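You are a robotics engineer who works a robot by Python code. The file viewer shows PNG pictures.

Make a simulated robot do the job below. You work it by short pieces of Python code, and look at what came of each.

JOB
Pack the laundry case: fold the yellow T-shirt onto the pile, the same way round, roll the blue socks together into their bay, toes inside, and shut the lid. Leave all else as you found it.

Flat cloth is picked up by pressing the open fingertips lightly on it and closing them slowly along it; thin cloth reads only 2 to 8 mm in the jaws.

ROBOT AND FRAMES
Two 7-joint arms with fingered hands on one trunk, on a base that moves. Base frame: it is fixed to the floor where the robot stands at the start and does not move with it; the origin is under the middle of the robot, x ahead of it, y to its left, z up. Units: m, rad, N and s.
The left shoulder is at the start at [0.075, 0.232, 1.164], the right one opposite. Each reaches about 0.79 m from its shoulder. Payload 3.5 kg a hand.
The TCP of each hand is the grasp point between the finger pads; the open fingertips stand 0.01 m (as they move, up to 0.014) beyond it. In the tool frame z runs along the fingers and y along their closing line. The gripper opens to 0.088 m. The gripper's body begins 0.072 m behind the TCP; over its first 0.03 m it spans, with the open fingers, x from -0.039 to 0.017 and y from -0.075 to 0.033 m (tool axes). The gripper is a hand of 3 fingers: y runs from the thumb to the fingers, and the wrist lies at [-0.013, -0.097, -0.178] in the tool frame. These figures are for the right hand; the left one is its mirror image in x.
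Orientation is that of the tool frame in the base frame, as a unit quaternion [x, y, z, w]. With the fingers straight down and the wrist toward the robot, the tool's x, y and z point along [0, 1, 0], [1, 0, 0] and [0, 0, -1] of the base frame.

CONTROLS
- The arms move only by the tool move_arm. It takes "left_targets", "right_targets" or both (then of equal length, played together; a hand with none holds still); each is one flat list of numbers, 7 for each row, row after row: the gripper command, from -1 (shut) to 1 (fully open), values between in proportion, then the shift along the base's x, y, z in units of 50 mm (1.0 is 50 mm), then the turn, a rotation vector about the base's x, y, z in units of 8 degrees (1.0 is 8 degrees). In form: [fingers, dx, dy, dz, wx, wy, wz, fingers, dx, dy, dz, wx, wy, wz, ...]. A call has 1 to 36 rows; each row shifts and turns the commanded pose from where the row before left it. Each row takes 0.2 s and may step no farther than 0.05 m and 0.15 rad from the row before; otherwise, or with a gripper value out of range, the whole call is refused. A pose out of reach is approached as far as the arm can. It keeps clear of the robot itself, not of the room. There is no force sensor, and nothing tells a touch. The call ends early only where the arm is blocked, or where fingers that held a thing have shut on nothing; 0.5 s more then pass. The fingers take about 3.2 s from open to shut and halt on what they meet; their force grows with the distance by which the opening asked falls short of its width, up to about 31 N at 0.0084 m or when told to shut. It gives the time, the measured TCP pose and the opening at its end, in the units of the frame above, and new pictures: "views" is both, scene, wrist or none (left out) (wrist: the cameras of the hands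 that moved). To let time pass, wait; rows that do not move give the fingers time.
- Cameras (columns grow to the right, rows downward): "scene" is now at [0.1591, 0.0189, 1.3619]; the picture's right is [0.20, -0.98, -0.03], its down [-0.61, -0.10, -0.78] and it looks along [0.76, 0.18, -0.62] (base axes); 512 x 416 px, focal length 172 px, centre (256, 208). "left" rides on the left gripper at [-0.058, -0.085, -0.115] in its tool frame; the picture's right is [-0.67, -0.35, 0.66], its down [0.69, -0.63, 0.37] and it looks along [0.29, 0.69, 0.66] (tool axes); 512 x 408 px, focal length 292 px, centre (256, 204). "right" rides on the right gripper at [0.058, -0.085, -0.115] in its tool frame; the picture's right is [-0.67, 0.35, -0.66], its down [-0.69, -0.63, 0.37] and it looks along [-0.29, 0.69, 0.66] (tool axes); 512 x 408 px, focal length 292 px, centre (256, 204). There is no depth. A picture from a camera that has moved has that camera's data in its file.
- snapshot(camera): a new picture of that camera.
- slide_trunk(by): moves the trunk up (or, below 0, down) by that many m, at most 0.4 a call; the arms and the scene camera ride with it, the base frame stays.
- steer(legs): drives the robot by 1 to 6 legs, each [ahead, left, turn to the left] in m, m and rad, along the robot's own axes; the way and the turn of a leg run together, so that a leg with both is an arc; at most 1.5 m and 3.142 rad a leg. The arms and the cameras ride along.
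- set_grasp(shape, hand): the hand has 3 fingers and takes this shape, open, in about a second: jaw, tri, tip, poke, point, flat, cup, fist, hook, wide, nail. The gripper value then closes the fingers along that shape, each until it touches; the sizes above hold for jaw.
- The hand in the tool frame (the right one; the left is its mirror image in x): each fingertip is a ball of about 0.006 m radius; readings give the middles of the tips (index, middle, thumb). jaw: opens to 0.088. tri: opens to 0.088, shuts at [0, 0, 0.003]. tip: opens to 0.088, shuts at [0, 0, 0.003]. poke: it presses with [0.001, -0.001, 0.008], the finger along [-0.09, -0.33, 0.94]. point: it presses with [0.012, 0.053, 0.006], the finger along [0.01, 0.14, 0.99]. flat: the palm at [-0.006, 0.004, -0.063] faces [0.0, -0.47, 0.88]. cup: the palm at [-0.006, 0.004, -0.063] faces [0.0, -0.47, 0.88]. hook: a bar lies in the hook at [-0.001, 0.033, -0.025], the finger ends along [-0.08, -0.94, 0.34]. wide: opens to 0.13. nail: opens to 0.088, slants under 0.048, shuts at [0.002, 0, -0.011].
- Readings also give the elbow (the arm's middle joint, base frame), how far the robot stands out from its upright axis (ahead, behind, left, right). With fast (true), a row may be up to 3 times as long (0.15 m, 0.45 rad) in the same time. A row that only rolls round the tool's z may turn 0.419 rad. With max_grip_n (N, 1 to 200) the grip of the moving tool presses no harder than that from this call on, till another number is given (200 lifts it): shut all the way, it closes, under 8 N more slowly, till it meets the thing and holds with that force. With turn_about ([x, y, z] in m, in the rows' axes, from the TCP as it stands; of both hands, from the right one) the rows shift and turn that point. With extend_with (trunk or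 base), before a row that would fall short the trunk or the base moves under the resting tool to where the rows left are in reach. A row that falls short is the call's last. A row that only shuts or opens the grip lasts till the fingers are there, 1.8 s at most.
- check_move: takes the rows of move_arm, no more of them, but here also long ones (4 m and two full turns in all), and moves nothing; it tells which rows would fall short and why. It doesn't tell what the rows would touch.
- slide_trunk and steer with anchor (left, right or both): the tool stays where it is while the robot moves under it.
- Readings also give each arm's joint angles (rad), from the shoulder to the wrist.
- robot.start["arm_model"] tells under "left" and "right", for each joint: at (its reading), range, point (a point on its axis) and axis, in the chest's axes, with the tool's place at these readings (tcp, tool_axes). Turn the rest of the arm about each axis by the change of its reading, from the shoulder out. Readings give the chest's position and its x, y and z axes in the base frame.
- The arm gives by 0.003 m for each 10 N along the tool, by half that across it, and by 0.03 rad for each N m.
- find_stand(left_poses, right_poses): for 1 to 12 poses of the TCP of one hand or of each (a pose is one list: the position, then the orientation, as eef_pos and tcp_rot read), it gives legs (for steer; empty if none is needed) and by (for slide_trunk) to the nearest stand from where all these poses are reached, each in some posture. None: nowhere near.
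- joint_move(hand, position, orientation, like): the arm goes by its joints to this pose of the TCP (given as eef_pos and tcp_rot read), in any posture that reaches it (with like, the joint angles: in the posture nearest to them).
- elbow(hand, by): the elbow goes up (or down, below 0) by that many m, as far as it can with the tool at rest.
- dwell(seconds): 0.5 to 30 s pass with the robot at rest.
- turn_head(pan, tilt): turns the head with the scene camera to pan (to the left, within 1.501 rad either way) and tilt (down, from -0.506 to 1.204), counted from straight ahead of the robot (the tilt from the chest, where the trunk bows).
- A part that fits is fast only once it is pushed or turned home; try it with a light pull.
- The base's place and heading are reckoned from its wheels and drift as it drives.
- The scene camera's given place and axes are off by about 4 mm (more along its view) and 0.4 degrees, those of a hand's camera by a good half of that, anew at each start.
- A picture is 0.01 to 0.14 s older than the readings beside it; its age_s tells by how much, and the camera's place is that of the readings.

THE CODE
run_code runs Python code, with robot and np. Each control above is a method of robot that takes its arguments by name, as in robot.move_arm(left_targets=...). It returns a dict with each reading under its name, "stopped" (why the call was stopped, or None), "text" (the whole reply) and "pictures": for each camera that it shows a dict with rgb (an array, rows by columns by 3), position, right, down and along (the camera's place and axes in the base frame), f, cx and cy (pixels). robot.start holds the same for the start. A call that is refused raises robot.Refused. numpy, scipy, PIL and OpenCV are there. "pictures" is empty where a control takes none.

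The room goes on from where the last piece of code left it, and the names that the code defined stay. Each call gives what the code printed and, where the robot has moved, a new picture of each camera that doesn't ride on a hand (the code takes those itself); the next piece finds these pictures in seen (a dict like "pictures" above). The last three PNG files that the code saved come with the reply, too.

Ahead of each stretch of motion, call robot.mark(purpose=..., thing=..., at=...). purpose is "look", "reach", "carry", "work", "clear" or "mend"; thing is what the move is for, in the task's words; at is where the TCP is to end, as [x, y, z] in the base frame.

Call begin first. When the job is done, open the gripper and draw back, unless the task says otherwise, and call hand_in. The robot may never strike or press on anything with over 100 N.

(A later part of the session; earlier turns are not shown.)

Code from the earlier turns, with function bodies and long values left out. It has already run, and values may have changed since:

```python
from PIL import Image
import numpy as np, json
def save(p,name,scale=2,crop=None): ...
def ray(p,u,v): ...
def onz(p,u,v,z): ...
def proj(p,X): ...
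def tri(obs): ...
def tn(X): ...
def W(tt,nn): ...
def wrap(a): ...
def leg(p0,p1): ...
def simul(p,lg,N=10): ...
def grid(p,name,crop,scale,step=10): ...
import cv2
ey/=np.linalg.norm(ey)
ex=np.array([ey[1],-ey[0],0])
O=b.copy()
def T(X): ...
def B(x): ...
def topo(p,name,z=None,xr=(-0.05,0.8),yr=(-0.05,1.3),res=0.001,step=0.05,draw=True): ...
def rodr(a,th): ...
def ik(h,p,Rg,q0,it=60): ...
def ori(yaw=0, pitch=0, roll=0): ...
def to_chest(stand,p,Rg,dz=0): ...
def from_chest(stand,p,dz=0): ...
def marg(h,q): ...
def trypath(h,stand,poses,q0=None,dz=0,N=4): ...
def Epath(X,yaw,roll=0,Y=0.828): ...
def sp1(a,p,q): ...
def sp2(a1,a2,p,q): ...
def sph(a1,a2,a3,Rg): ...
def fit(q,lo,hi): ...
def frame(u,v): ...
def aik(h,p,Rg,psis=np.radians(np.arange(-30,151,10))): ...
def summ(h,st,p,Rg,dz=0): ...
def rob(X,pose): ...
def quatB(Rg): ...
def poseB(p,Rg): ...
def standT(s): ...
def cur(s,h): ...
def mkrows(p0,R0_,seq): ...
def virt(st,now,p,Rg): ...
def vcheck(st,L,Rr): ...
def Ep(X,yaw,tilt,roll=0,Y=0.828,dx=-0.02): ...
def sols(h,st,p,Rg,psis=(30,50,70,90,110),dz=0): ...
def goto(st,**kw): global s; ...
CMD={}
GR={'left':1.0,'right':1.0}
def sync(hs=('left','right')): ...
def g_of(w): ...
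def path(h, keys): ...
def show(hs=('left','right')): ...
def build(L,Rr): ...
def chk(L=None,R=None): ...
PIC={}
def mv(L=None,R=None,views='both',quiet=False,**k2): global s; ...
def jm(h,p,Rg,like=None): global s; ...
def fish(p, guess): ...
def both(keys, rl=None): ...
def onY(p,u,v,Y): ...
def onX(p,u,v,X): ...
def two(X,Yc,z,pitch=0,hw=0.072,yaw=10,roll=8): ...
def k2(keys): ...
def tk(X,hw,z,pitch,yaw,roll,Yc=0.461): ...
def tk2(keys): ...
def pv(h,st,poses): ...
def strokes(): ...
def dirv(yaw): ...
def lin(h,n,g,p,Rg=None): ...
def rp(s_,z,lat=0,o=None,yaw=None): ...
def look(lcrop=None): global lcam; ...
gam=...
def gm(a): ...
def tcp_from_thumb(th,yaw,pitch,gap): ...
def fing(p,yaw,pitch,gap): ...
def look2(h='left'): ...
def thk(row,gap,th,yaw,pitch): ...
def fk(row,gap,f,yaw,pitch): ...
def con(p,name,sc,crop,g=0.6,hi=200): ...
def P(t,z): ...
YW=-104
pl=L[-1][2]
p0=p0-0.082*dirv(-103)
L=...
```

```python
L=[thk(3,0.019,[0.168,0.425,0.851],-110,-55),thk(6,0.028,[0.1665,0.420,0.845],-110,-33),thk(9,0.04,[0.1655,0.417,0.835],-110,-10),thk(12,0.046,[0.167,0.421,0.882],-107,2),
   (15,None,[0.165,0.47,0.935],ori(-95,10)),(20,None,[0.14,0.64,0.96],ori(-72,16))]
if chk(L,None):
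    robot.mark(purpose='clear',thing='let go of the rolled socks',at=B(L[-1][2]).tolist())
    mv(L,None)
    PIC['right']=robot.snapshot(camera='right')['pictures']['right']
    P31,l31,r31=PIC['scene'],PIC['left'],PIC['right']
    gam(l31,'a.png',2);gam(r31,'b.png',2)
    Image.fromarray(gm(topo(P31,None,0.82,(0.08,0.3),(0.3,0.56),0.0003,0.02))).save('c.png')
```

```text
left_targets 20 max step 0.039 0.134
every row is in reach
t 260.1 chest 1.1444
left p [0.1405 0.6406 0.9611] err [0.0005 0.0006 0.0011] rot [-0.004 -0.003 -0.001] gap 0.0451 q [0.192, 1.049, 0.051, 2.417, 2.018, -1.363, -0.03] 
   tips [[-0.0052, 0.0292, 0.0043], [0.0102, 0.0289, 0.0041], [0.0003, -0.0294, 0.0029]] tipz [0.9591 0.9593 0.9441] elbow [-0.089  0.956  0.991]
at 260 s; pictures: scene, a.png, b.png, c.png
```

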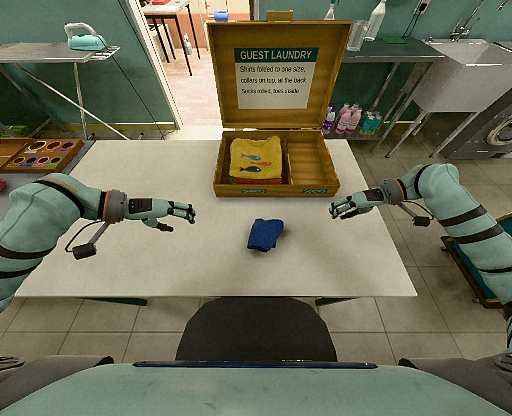

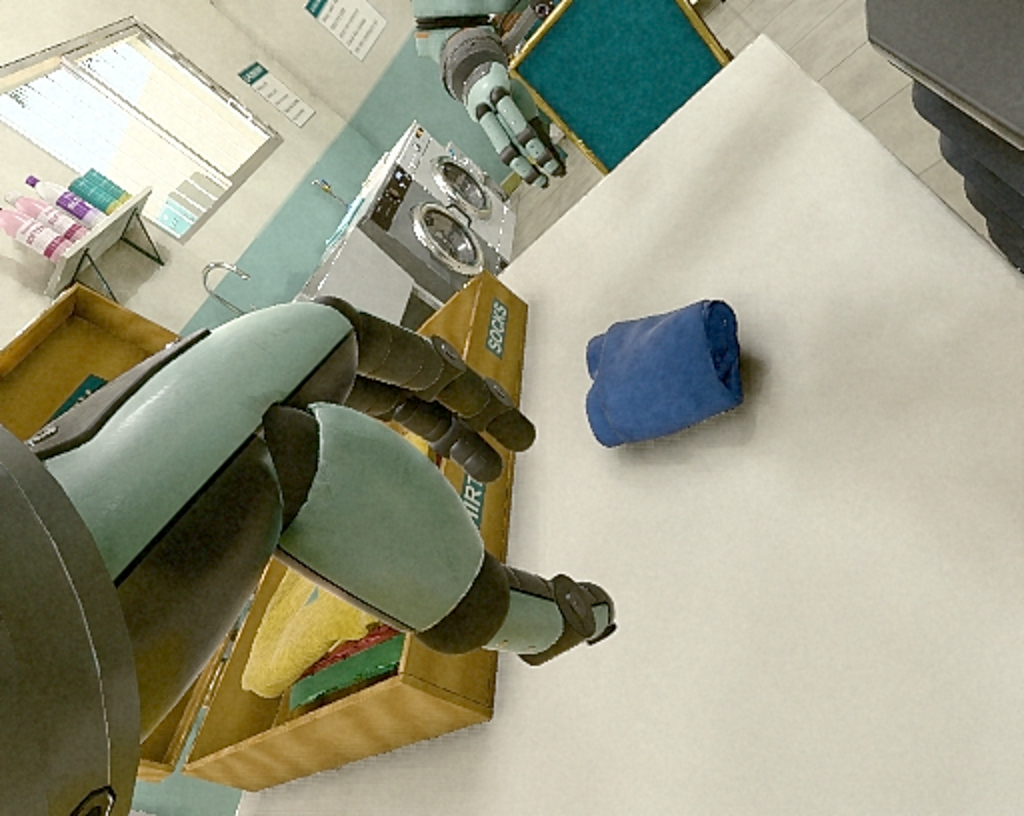

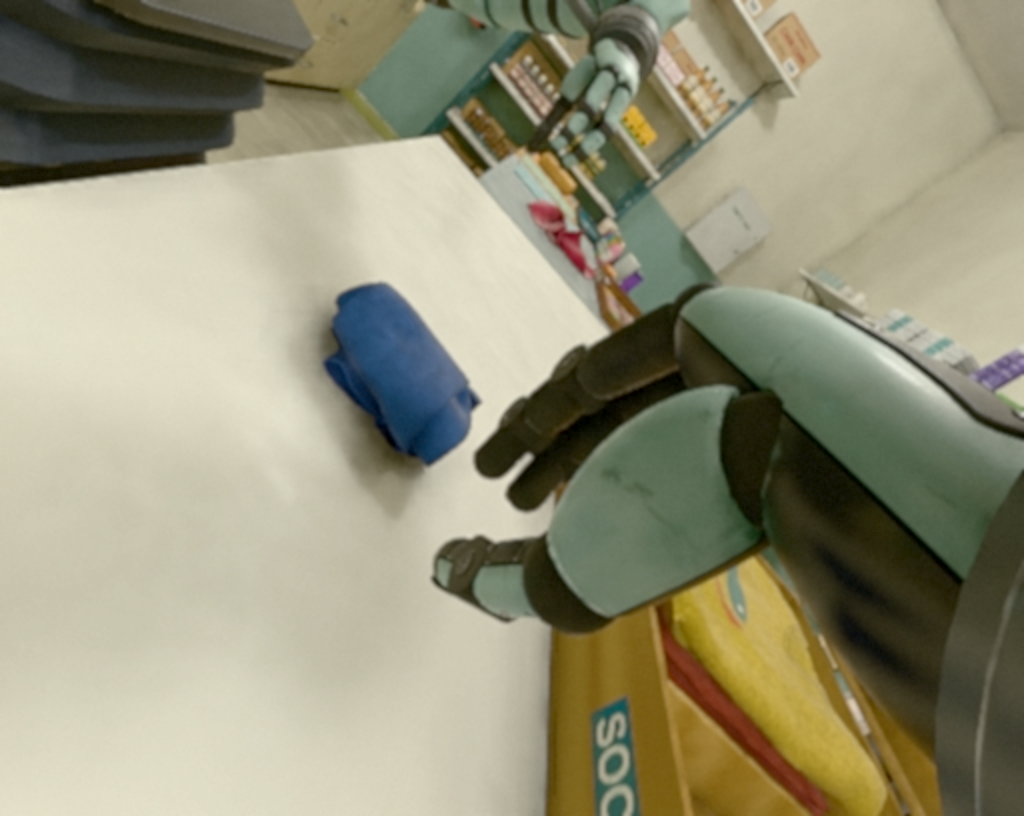

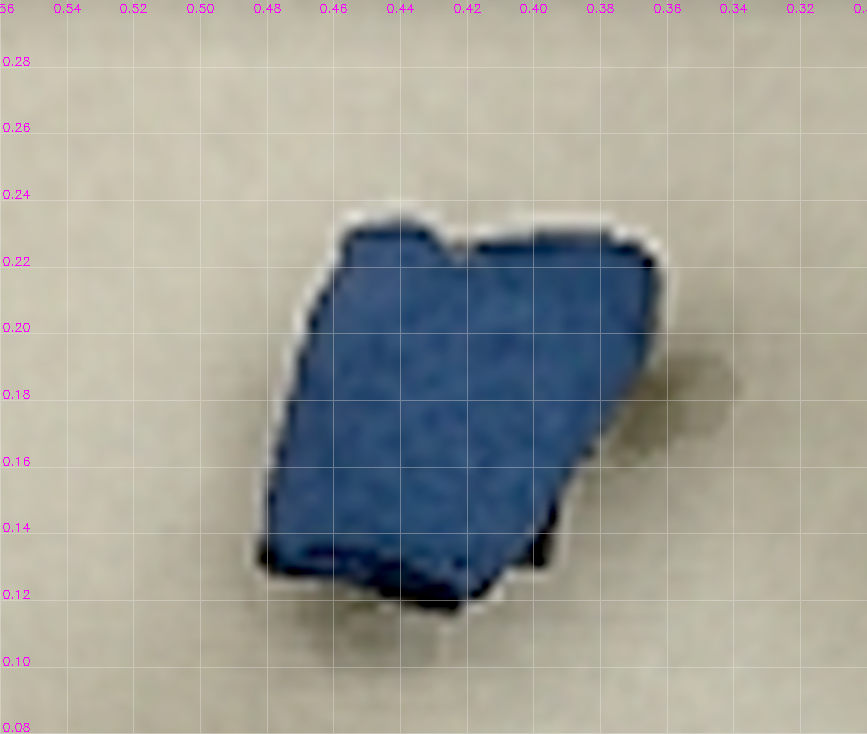

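```python
def zz(p,crop,sc,g=0.5):
    im=Image.fromarray(p['rgb']).crop(crop);im=im.resize((im.width*sc,im.height*sc),Image.BICUBIC)
    return (255*(np.array(im)/255.)**g).astype(np.uint8)
Image.fromarray(zz(l31,(280,138,385,235),10)).save('a.png')
Image.fromarray(zz(r31,(150,132,255,240),9)).save('b.png')
# visual hull
def bluemask(p):
    x=p['rgb'].astype(float);return (x[...,2]>x[...,0]*1.5+8)&(x[...,2]>x[...,1]*1.15)
g=np.stack(np.meshgrid(np.arange(0.09,0.26,0.002),np.arange(0.34,0.51,0.002),np.arange(0.8,0.88,0.002),indexing='ij'),-1)
Pw=O+g[...,0:1]*ex+g[...,1:2]*ey+g[...,2:3]*np.array([0,0,1.])
print(B([0.1,0.4,0.81]),O+0.1*ex+0.4*ey+[0,0,0.81])
ok=np.ones(g.shape[:3],bool)
for p in (P31,l31,r31):
    m=cv2.morphologyEx(bluemask(p).astype(np.uint8),cv2.MORPH_CLOSE,np.ones((5,5),np.uint8))>0
    dd=Pw-np.array(p['position']);al=dd@np.array(p['along'])
    u=(p['cx']+p['f']*(dd@np.array(p['right']))/al).astype(int);v=(p['cy']+p['f']*(dd@np.array(p['down']))/al).astype(int)
    ok&=m[v.clip(0,m.shape[0]-1),u.clip(0,511)]
pts=g[ok];a=pts[:,:2]@dirv(70)[:2];b=pts[:,:2]@dirv(-20)[:2]
for b0 in np.arange(b.min()+0.005,b.max(),0.015):
    k=abs(b-b0)<0.003;print(round(b0,3),a[k].min().round(3),a[k].max().round(3),pts[k,2].max().round(3))
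print(pts.mean(0),b.min(),b.max())
```

```text
[1.0085 0.4097 0.81  ] [1.0085 0.4097 0.81  ]
-0.038 0.443 0.498 0.84
-0.023 0.429 0.503 0.85
-0.008 0.422 0.507 0.85
0.007 0.419 0.507 0.852
0.022 0.418 0.508 0.852
0.037 0.414 0.508 0.852
0.052 0.411 0.507 0.852
0.067 0.413 0.505 0.842
[0.1764 0.4281 0.8212] -0.042859501812308985 0.07403546314941792
at 260 s; pictures: a.png, b.png
```

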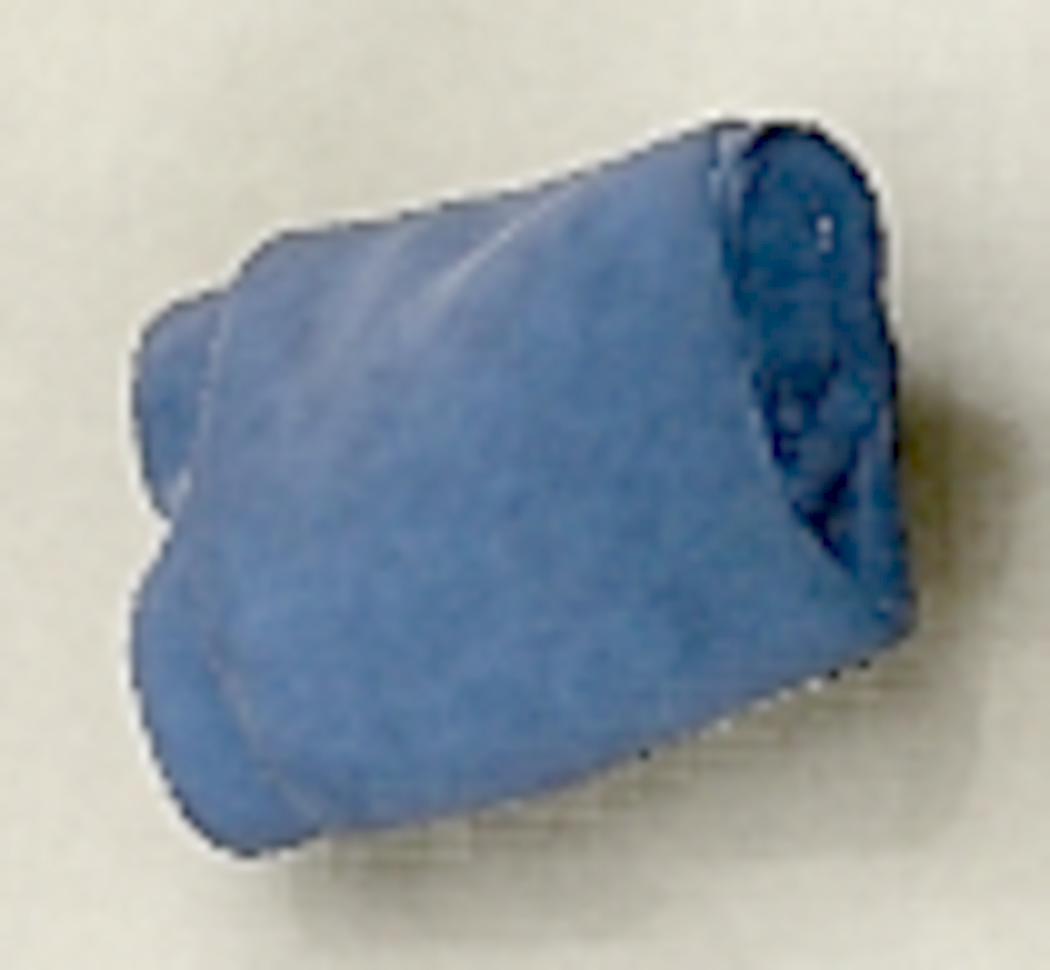

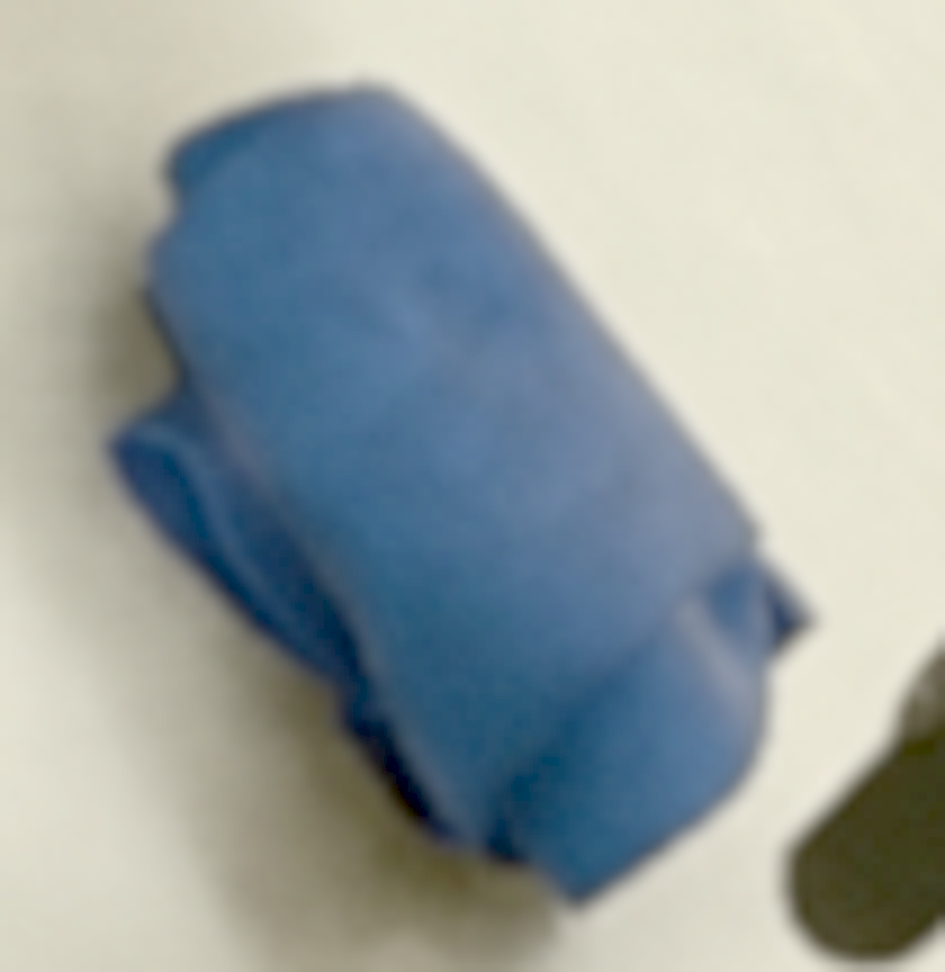

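```python
pc=np.array([0.1696,0.431,0.8125])
Rr=[(3,1,[0.185,0.30,0.915],ori(83,13)),(6,1,[0.172,0.41,0.897],ori(73,2)),(8,1,[0.1696,0.431,0.865],ori(70,-3)),(11,1,pc,ori(70,-3))]
ok=chk(None,Rr)
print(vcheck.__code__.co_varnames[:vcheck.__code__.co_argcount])
R2=Rr+[(15,None,[0.2,0.41,0.92],ori(62,-5)),(22,None,[0.38,0.26,0.95],ori(10,-10)),(25,None,[0.43,0.2455,0.89],ori(0,-12)),(30,None,[0.49,0.2455,0.82],ori(0,-3))]
chk(None,R2)
if ok:
    robot.mark(purpose='reach',thing='the rolled blue socks',at=B(pc).tolist())
    s=robot.set_grasp(shape='wide',hand='right');GR['right']=1;show(['right'])
    mv(None,Rr);look2('right')
```

```text
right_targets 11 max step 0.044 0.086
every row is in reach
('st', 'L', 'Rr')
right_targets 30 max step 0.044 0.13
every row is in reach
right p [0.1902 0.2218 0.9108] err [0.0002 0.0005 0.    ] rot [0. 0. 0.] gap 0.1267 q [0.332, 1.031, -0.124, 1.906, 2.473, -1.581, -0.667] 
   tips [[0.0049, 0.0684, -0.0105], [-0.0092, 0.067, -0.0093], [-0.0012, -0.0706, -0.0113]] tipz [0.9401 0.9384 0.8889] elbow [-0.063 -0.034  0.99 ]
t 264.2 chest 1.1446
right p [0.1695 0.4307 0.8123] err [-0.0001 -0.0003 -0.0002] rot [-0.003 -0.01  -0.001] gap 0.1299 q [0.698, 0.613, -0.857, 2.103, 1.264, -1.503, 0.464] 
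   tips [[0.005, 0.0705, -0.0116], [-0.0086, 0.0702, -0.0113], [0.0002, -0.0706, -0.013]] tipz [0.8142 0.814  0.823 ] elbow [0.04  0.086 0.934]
at 264 s; pictures: scene, a.png, b.png
```

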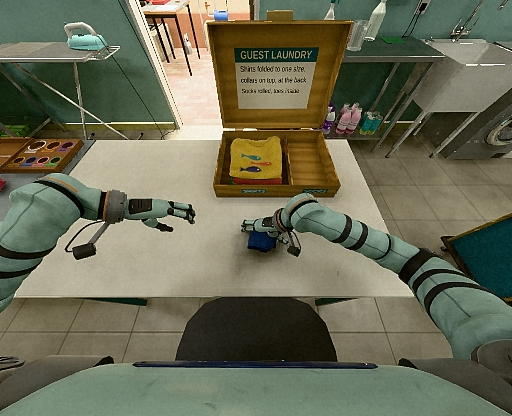

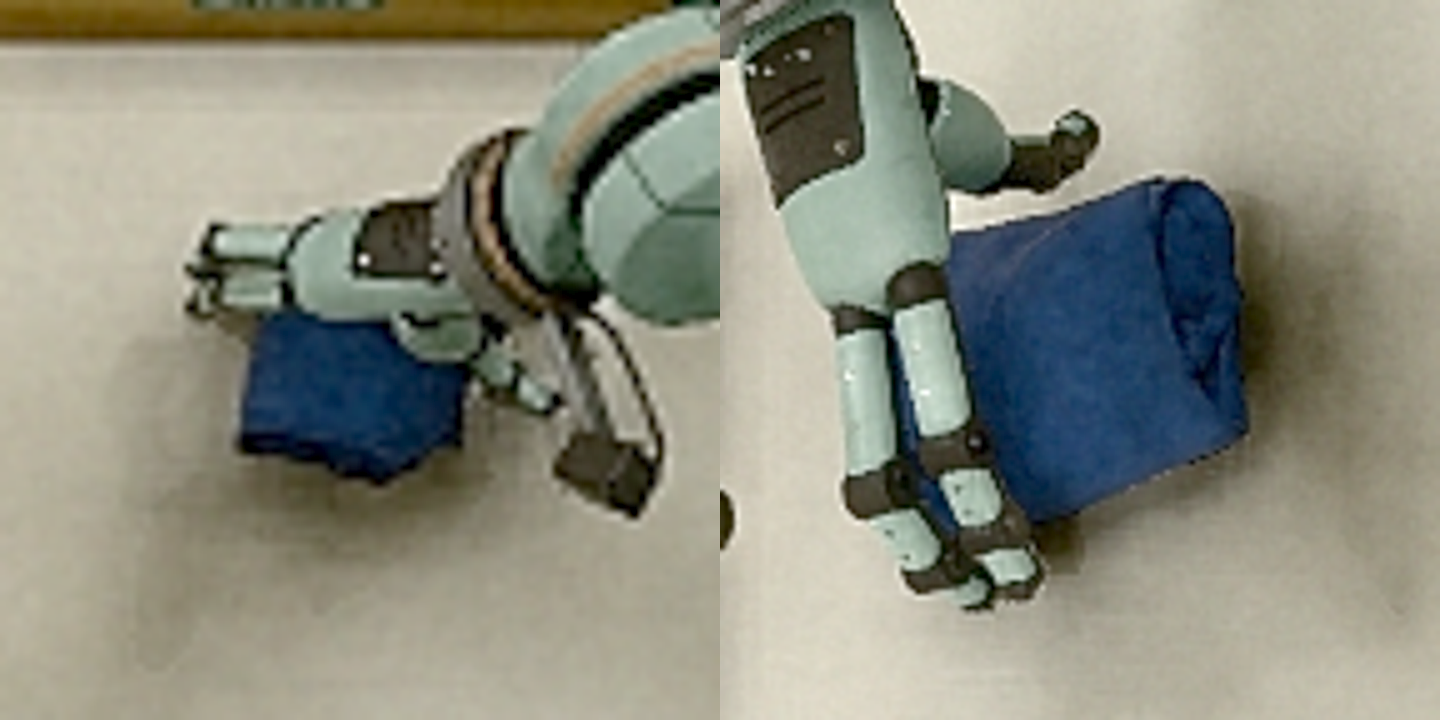

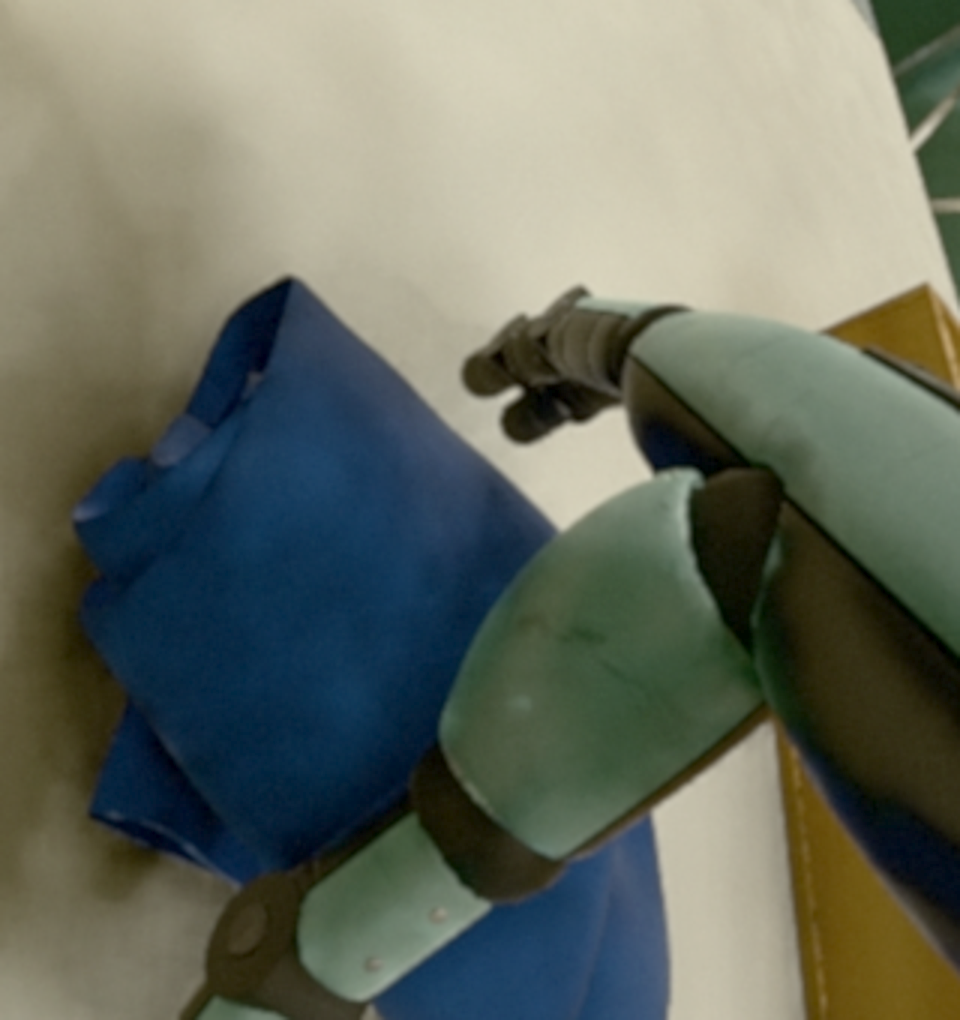

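```python
gw=lambda x:x/0.065-1
Rr=[(12,gw(0.036),[0.1696,0.431,0.812],ori(70,-3))]
robot.mark(purpose='carry',thing='the rolled blue socks',at=B(pc).tolist())
mv(None,Rr,max_grip_n=8);look2('right')
```

```text
t 270.1 chest 1.1446
right p [0.1694 0.4307 0.8123] err [-0.0002 -0.0003  0.0003] rot [-0.003 -0.01  -0.001] gap 0.0464 q [0.698, 0.613, -0.857, 2.103, 1.264, -1.504, 0.464] 
   tips [[0.0045, 0.0282, 0.004], [-0.0093, 0.0335, 0.0022], [-0.0004, -0.0272, 0.0029]] tipz [0.8008 0.8025 0.8048] elbow [0.04  0.086 0.934]
at 271 s; pictures: scene, a.png, b.png
```

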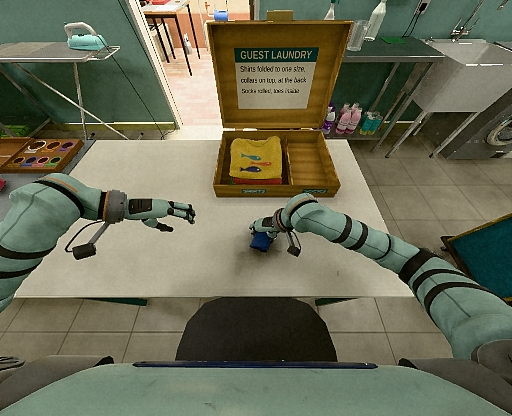

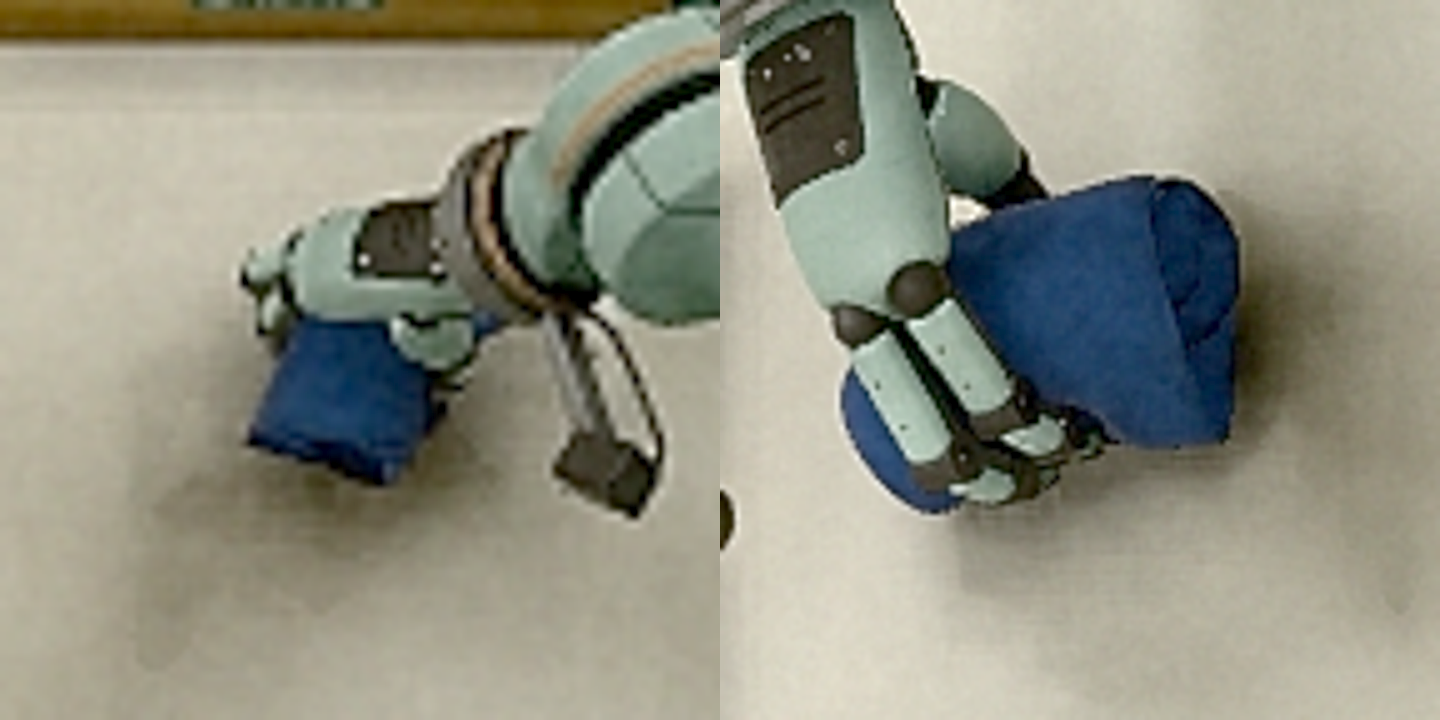

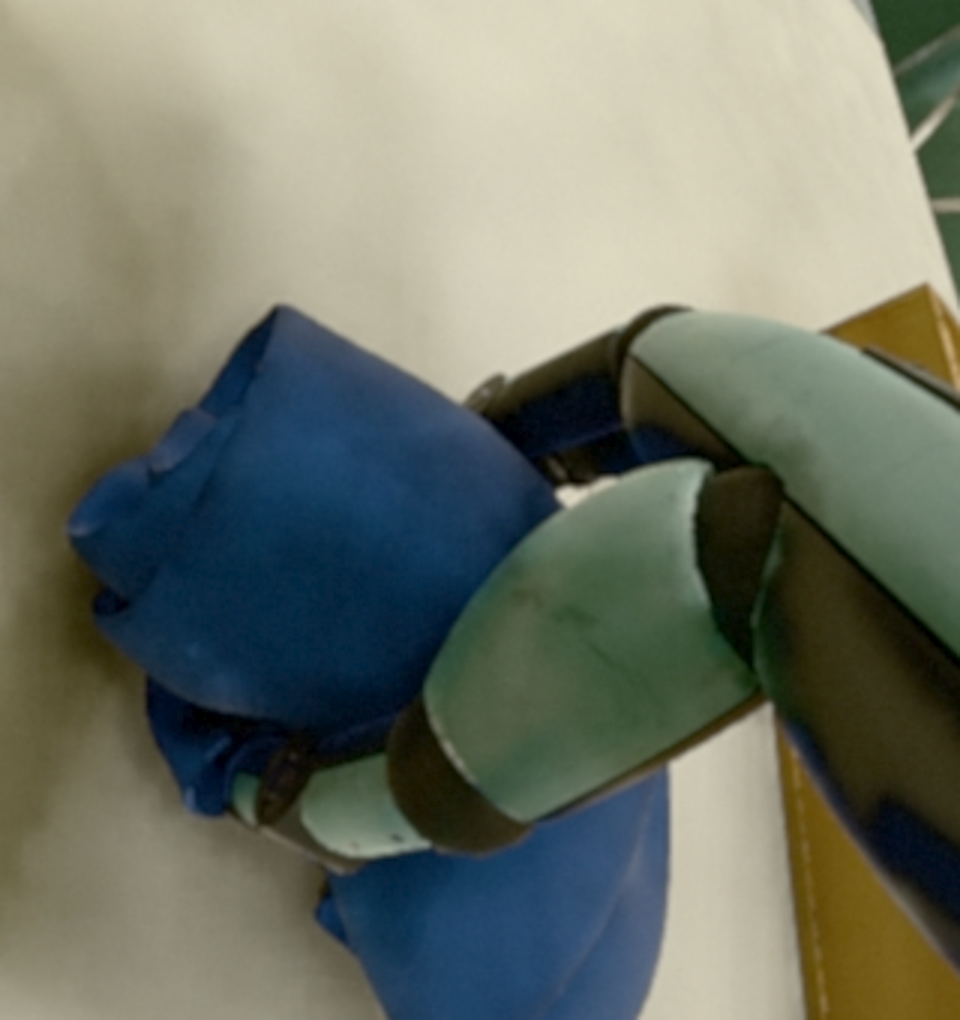

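```python
Rr=[(3,gw(0.03),[0.1696,0.431,0.835],ori(70,-4)),(7,None,[0.185,0.415,0.905],ori(63,-7))]
robot.mark(purpose='carry',thing='the rolled blue socks to their bay',at=B([0.49,0.2455,0.82]).tolist())
mv(None,Rr);look2('right');gam(PIC['left'],'c.png',2)
```

```text
t 272.7 chest 1.1444
right p [0.185  0.4146 0.9053] err [-0.     -0.0004  0.0003] rot [-0.005 -0.003 -0.003] gap 0.0294 q [0.96, 0.705, -0.806, 2.199, 1.562, -1.745, 0.85] 
   tips [[0.0051, 0.0215, 0.0039], [-0.0086, 0.0206, 0.0039], [0.0, -0.0219, 0.0034]] tipz [0.8927 0.8929 0.8987] elbow [0.095 0.079 1.001]
at 273 s; pictures: scene, a.png, b.png, c.png
```

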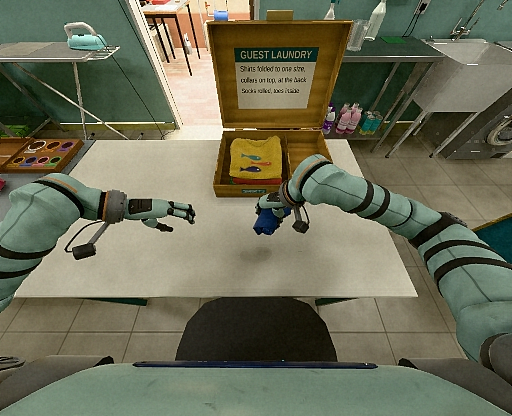

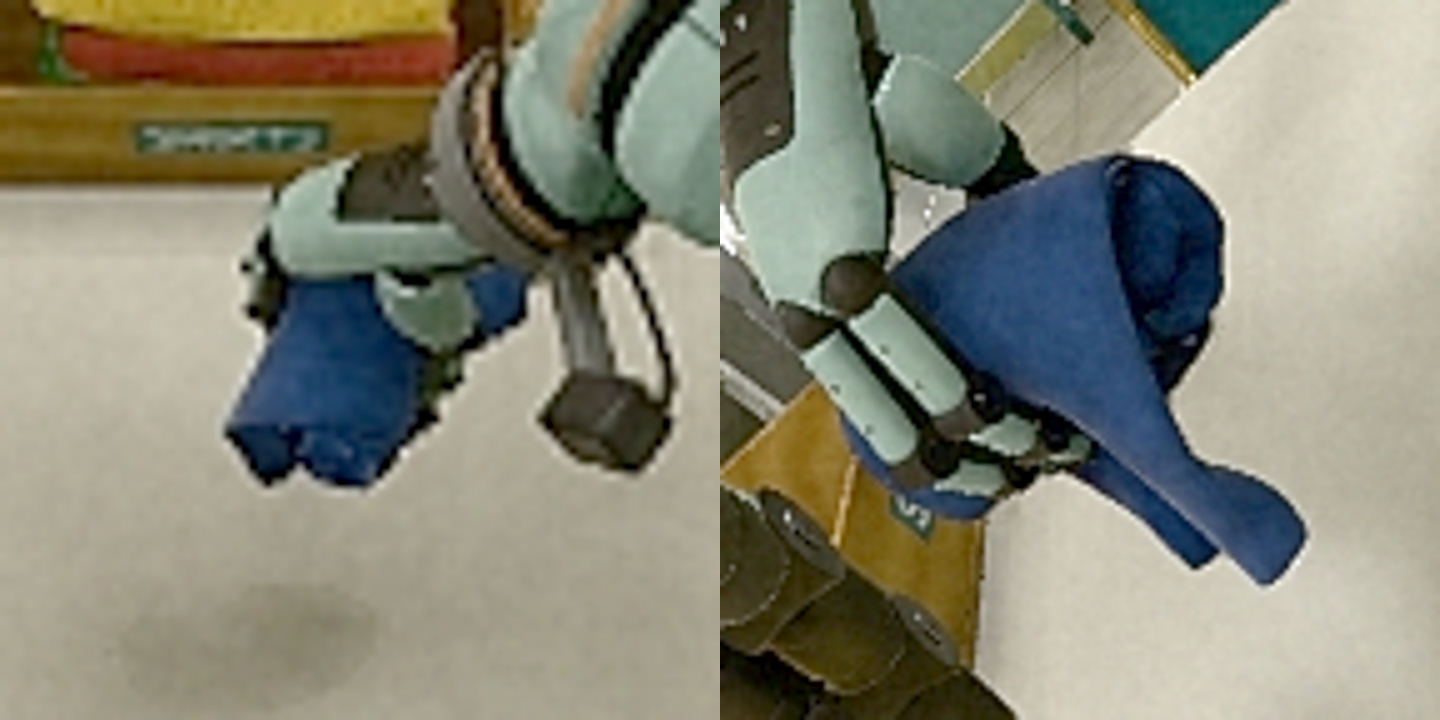

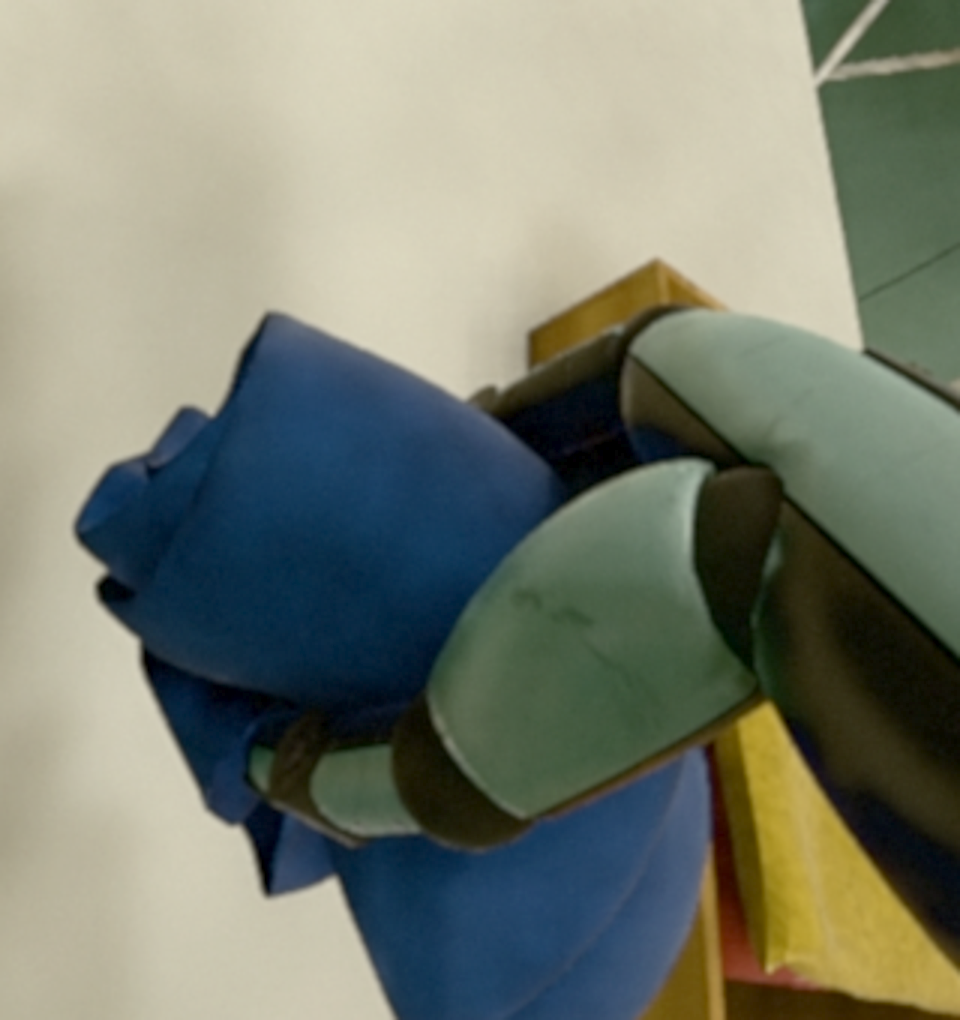

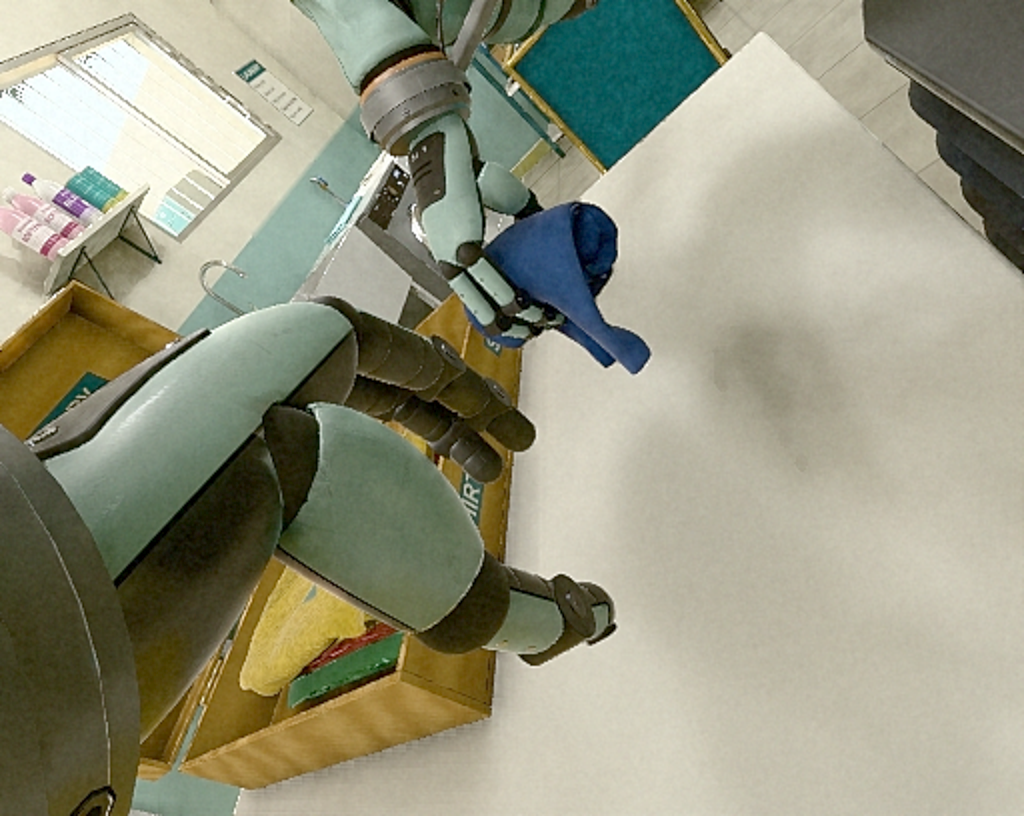

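```python
Rr=[(3,None,[0.24,0.36,0.945],ori(47,-9)),(8,None,[0.375,0.262,0.955],ori(13,-11)),(11,None,[0.428,0.243,0.918],ori(0,-13))]
R2=Rr+[(14,None,[0.436,0.243,0.866],ori(0,-14)),(20,None,[0.492,0.243,0.826],ori(0,-8)),(22,None,[0.5,0.243,0.8205],ori(0,-3))]
if chk(None,R2):
    mv(None,Rr);look2('right');gam(PIC['right'],'b.png',2)
    Image.fromarray(gm(topo(PIC['scene'],None,0.872,(0.3,0.72),(0.1,0.42),0.0005,0.02))).save('c.png')
```

```text
right_targets 22 max step 0.037 0.119
every row is in reach
t 275.8 chest 1.1446
right p [0.4281 0.2417 0.9184] err [ 0.0001 -0.0013  0.0004] rot [-0.006  0.001  0.005] gap 0.0294 q [1.192, 0.759, -0.73, 1.316, 1.47, -1.738, 1.155] 
   tips [[0.0051, 0.0215, 0.0039], [-0.0086, 0.0206, 0.0039], [0.0, -0.0219, 0.0034]] tipz [0.9037 0.904  0.914 ] elbow [0.129 0.083 1.067]
at 276 s; pictures: scene, a.png, b.png, c.png
```

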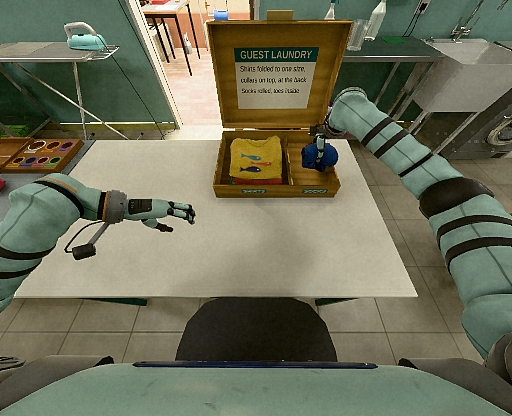

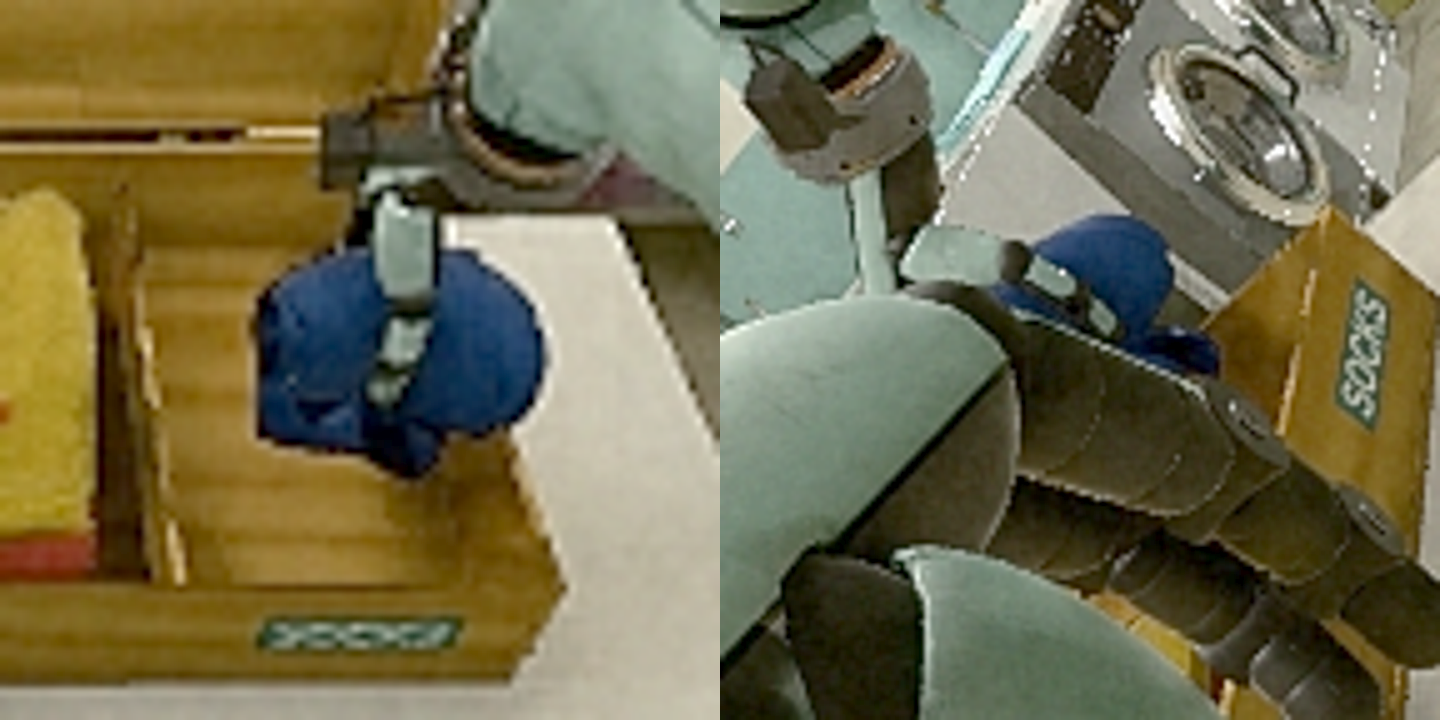

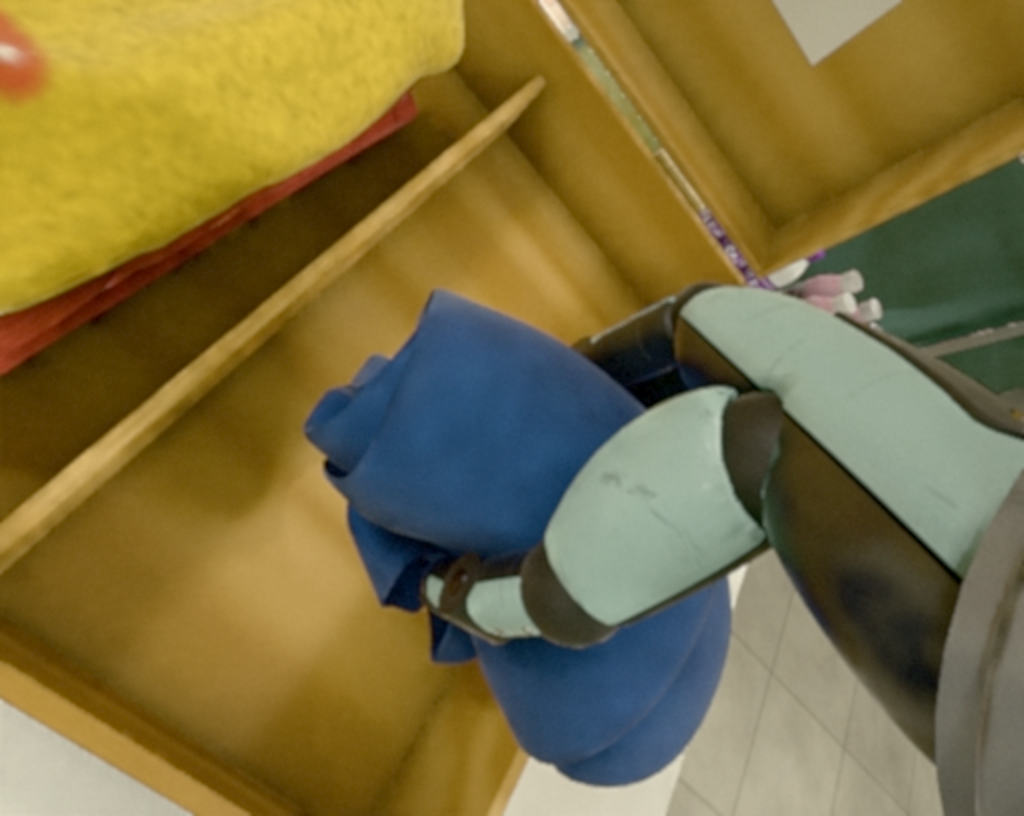

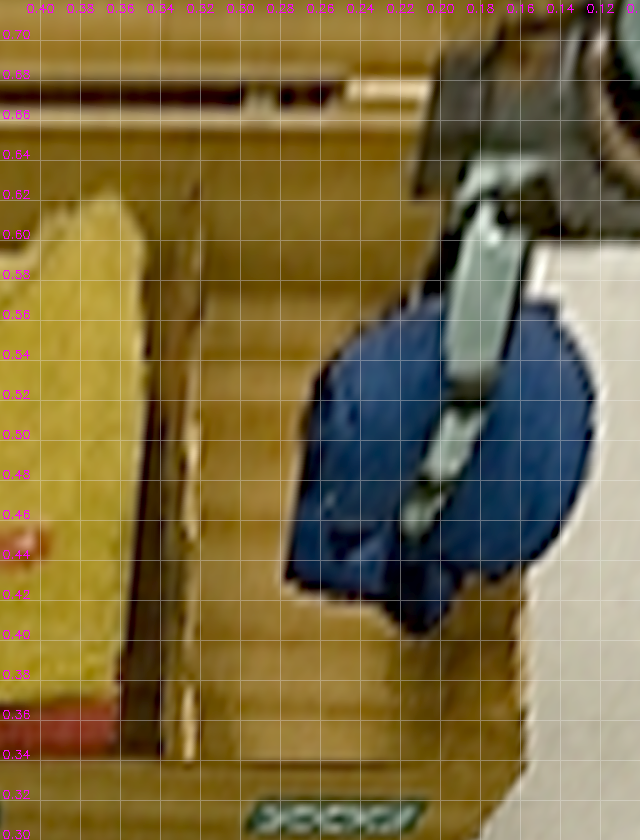

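```python
Rr=[(3,None,[0.434,0.256,0.868],ori(0,-14)),(9,None,[0.49,0.256,0.828],ori(0,-8)),(11,None,[0.498,0.256,0.822],ori(0,-3))]
if chk(None,Rr):
    robot.mark(purpose='carry',thing='the rolled blue socks into their bay',at=B(Rr[-1][2]).tolist())
    mv(None,Rr);look2('right');gam(PIC['right'],'b.png',2)
```

```text
right_targets 11 max step 0.021 0.044
every row is in reach
t 279.0 chest 1.1446
right p [0.4985 0.2555 0.8219] err [ 0.0005 -0.0005 -0.0001] rot [-0.006  0.    -0.001] gap 0.0294 q [1.178, 0.534, -0.798, 0.888, 1.072, -1.183, 0.864] 
   tips [[0.0051, 0.0215, 0.0039], [-0.0086, 0.0206, 0.0039], [0.0, -0.0219, 0.0034]] tipz [0.8108 0.811  0.8137] elbow [0.141 0.142 1.033]
at 279 s; pictures: scene, a.png, b.png
```

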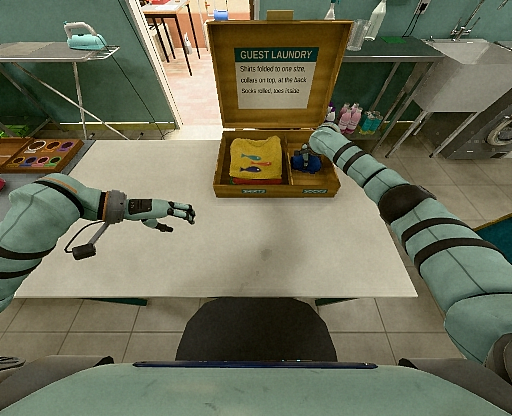

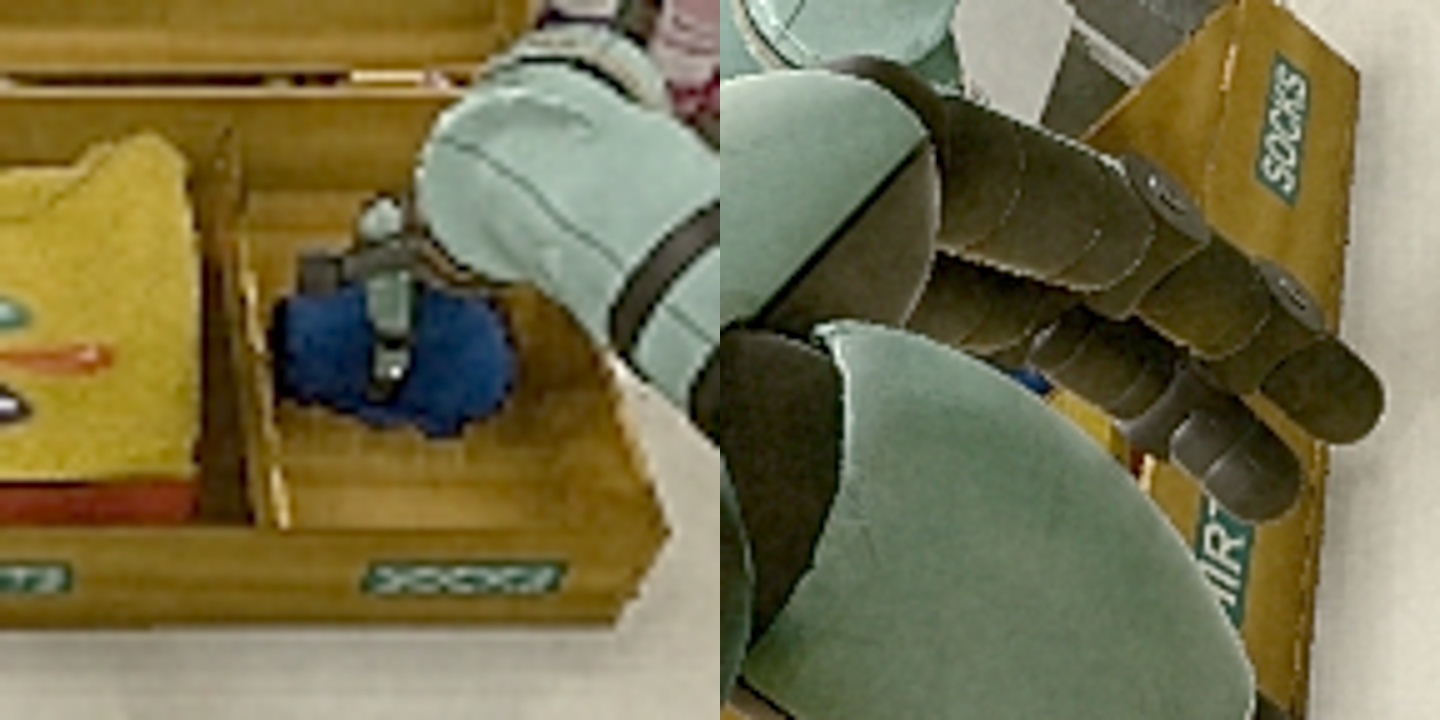

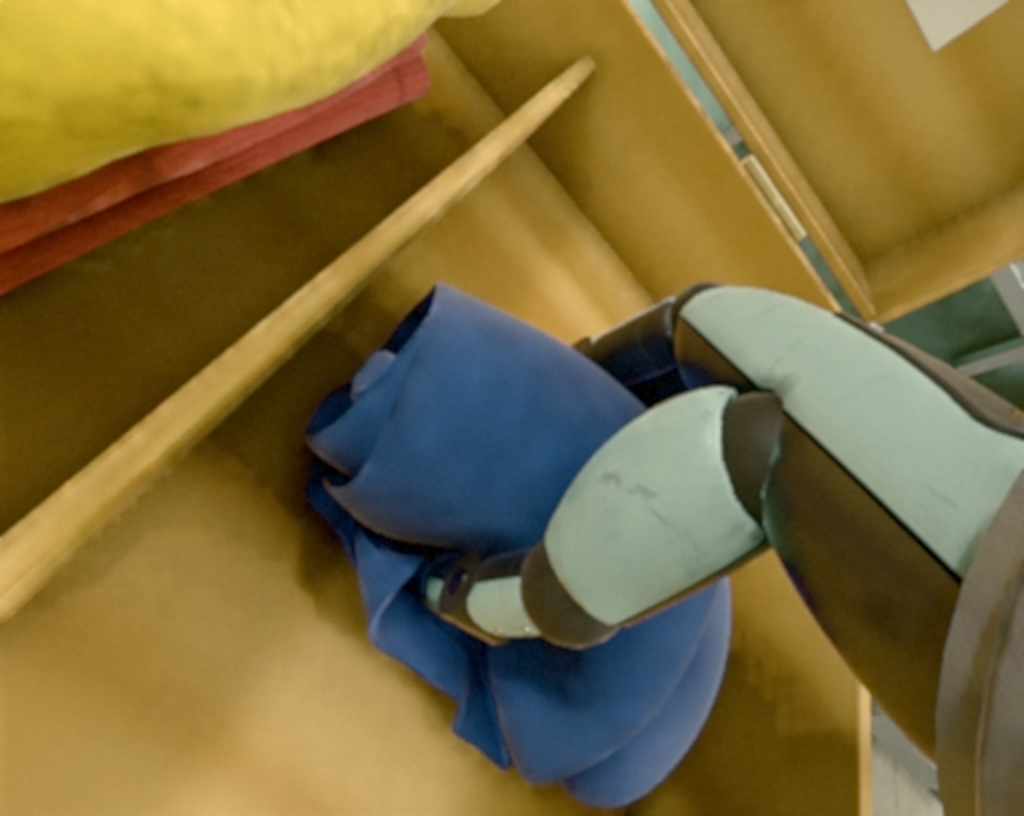

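```python
Rr=[(10,gw(0.112),[0.498,0.254,0.823],ori(0,-1)),(11,None,None,None),(14,None,[0.496,0.252,0.885],ori(0,2)),(18,None,[0.46,0.25,0.965],ori(0,10))]
if chk(None,Rr):
    robot.mark(purpose='clear',thing='let go of the rolled socks',at=B(Rr[-1][2]).tolist())
    mv(None,Rr);P32,r32=PIC['scene'],PIC['right'];gam(r32,'b.png',2);gam(P32,'a.png',5,(190,0,380,210))
```

```text
right_targets 18 max step 0.025 0.035
every row is in reach
t 283.2 chest 1.1448
right p [0.4601 0.2487 0.9652] err [ 0.0001 -0.0013  0.0002] rot [-0.008 -0.002 -0.003] gap 0.1123 q [1.127, 0.827, -0.707, 1.55, 1.073, -1.473, 1.23] 
   tips [[0.005, 0.0617, -0.0053], [-0.009, 0.0613, -0.0042], [0.0006, -0.0624, -0.0056]] tipz [0.9752 0.9742 0.9538] elbow [0.113 0.061 1.061]
at 283 s; pictures: scene, b.png, a.png
```

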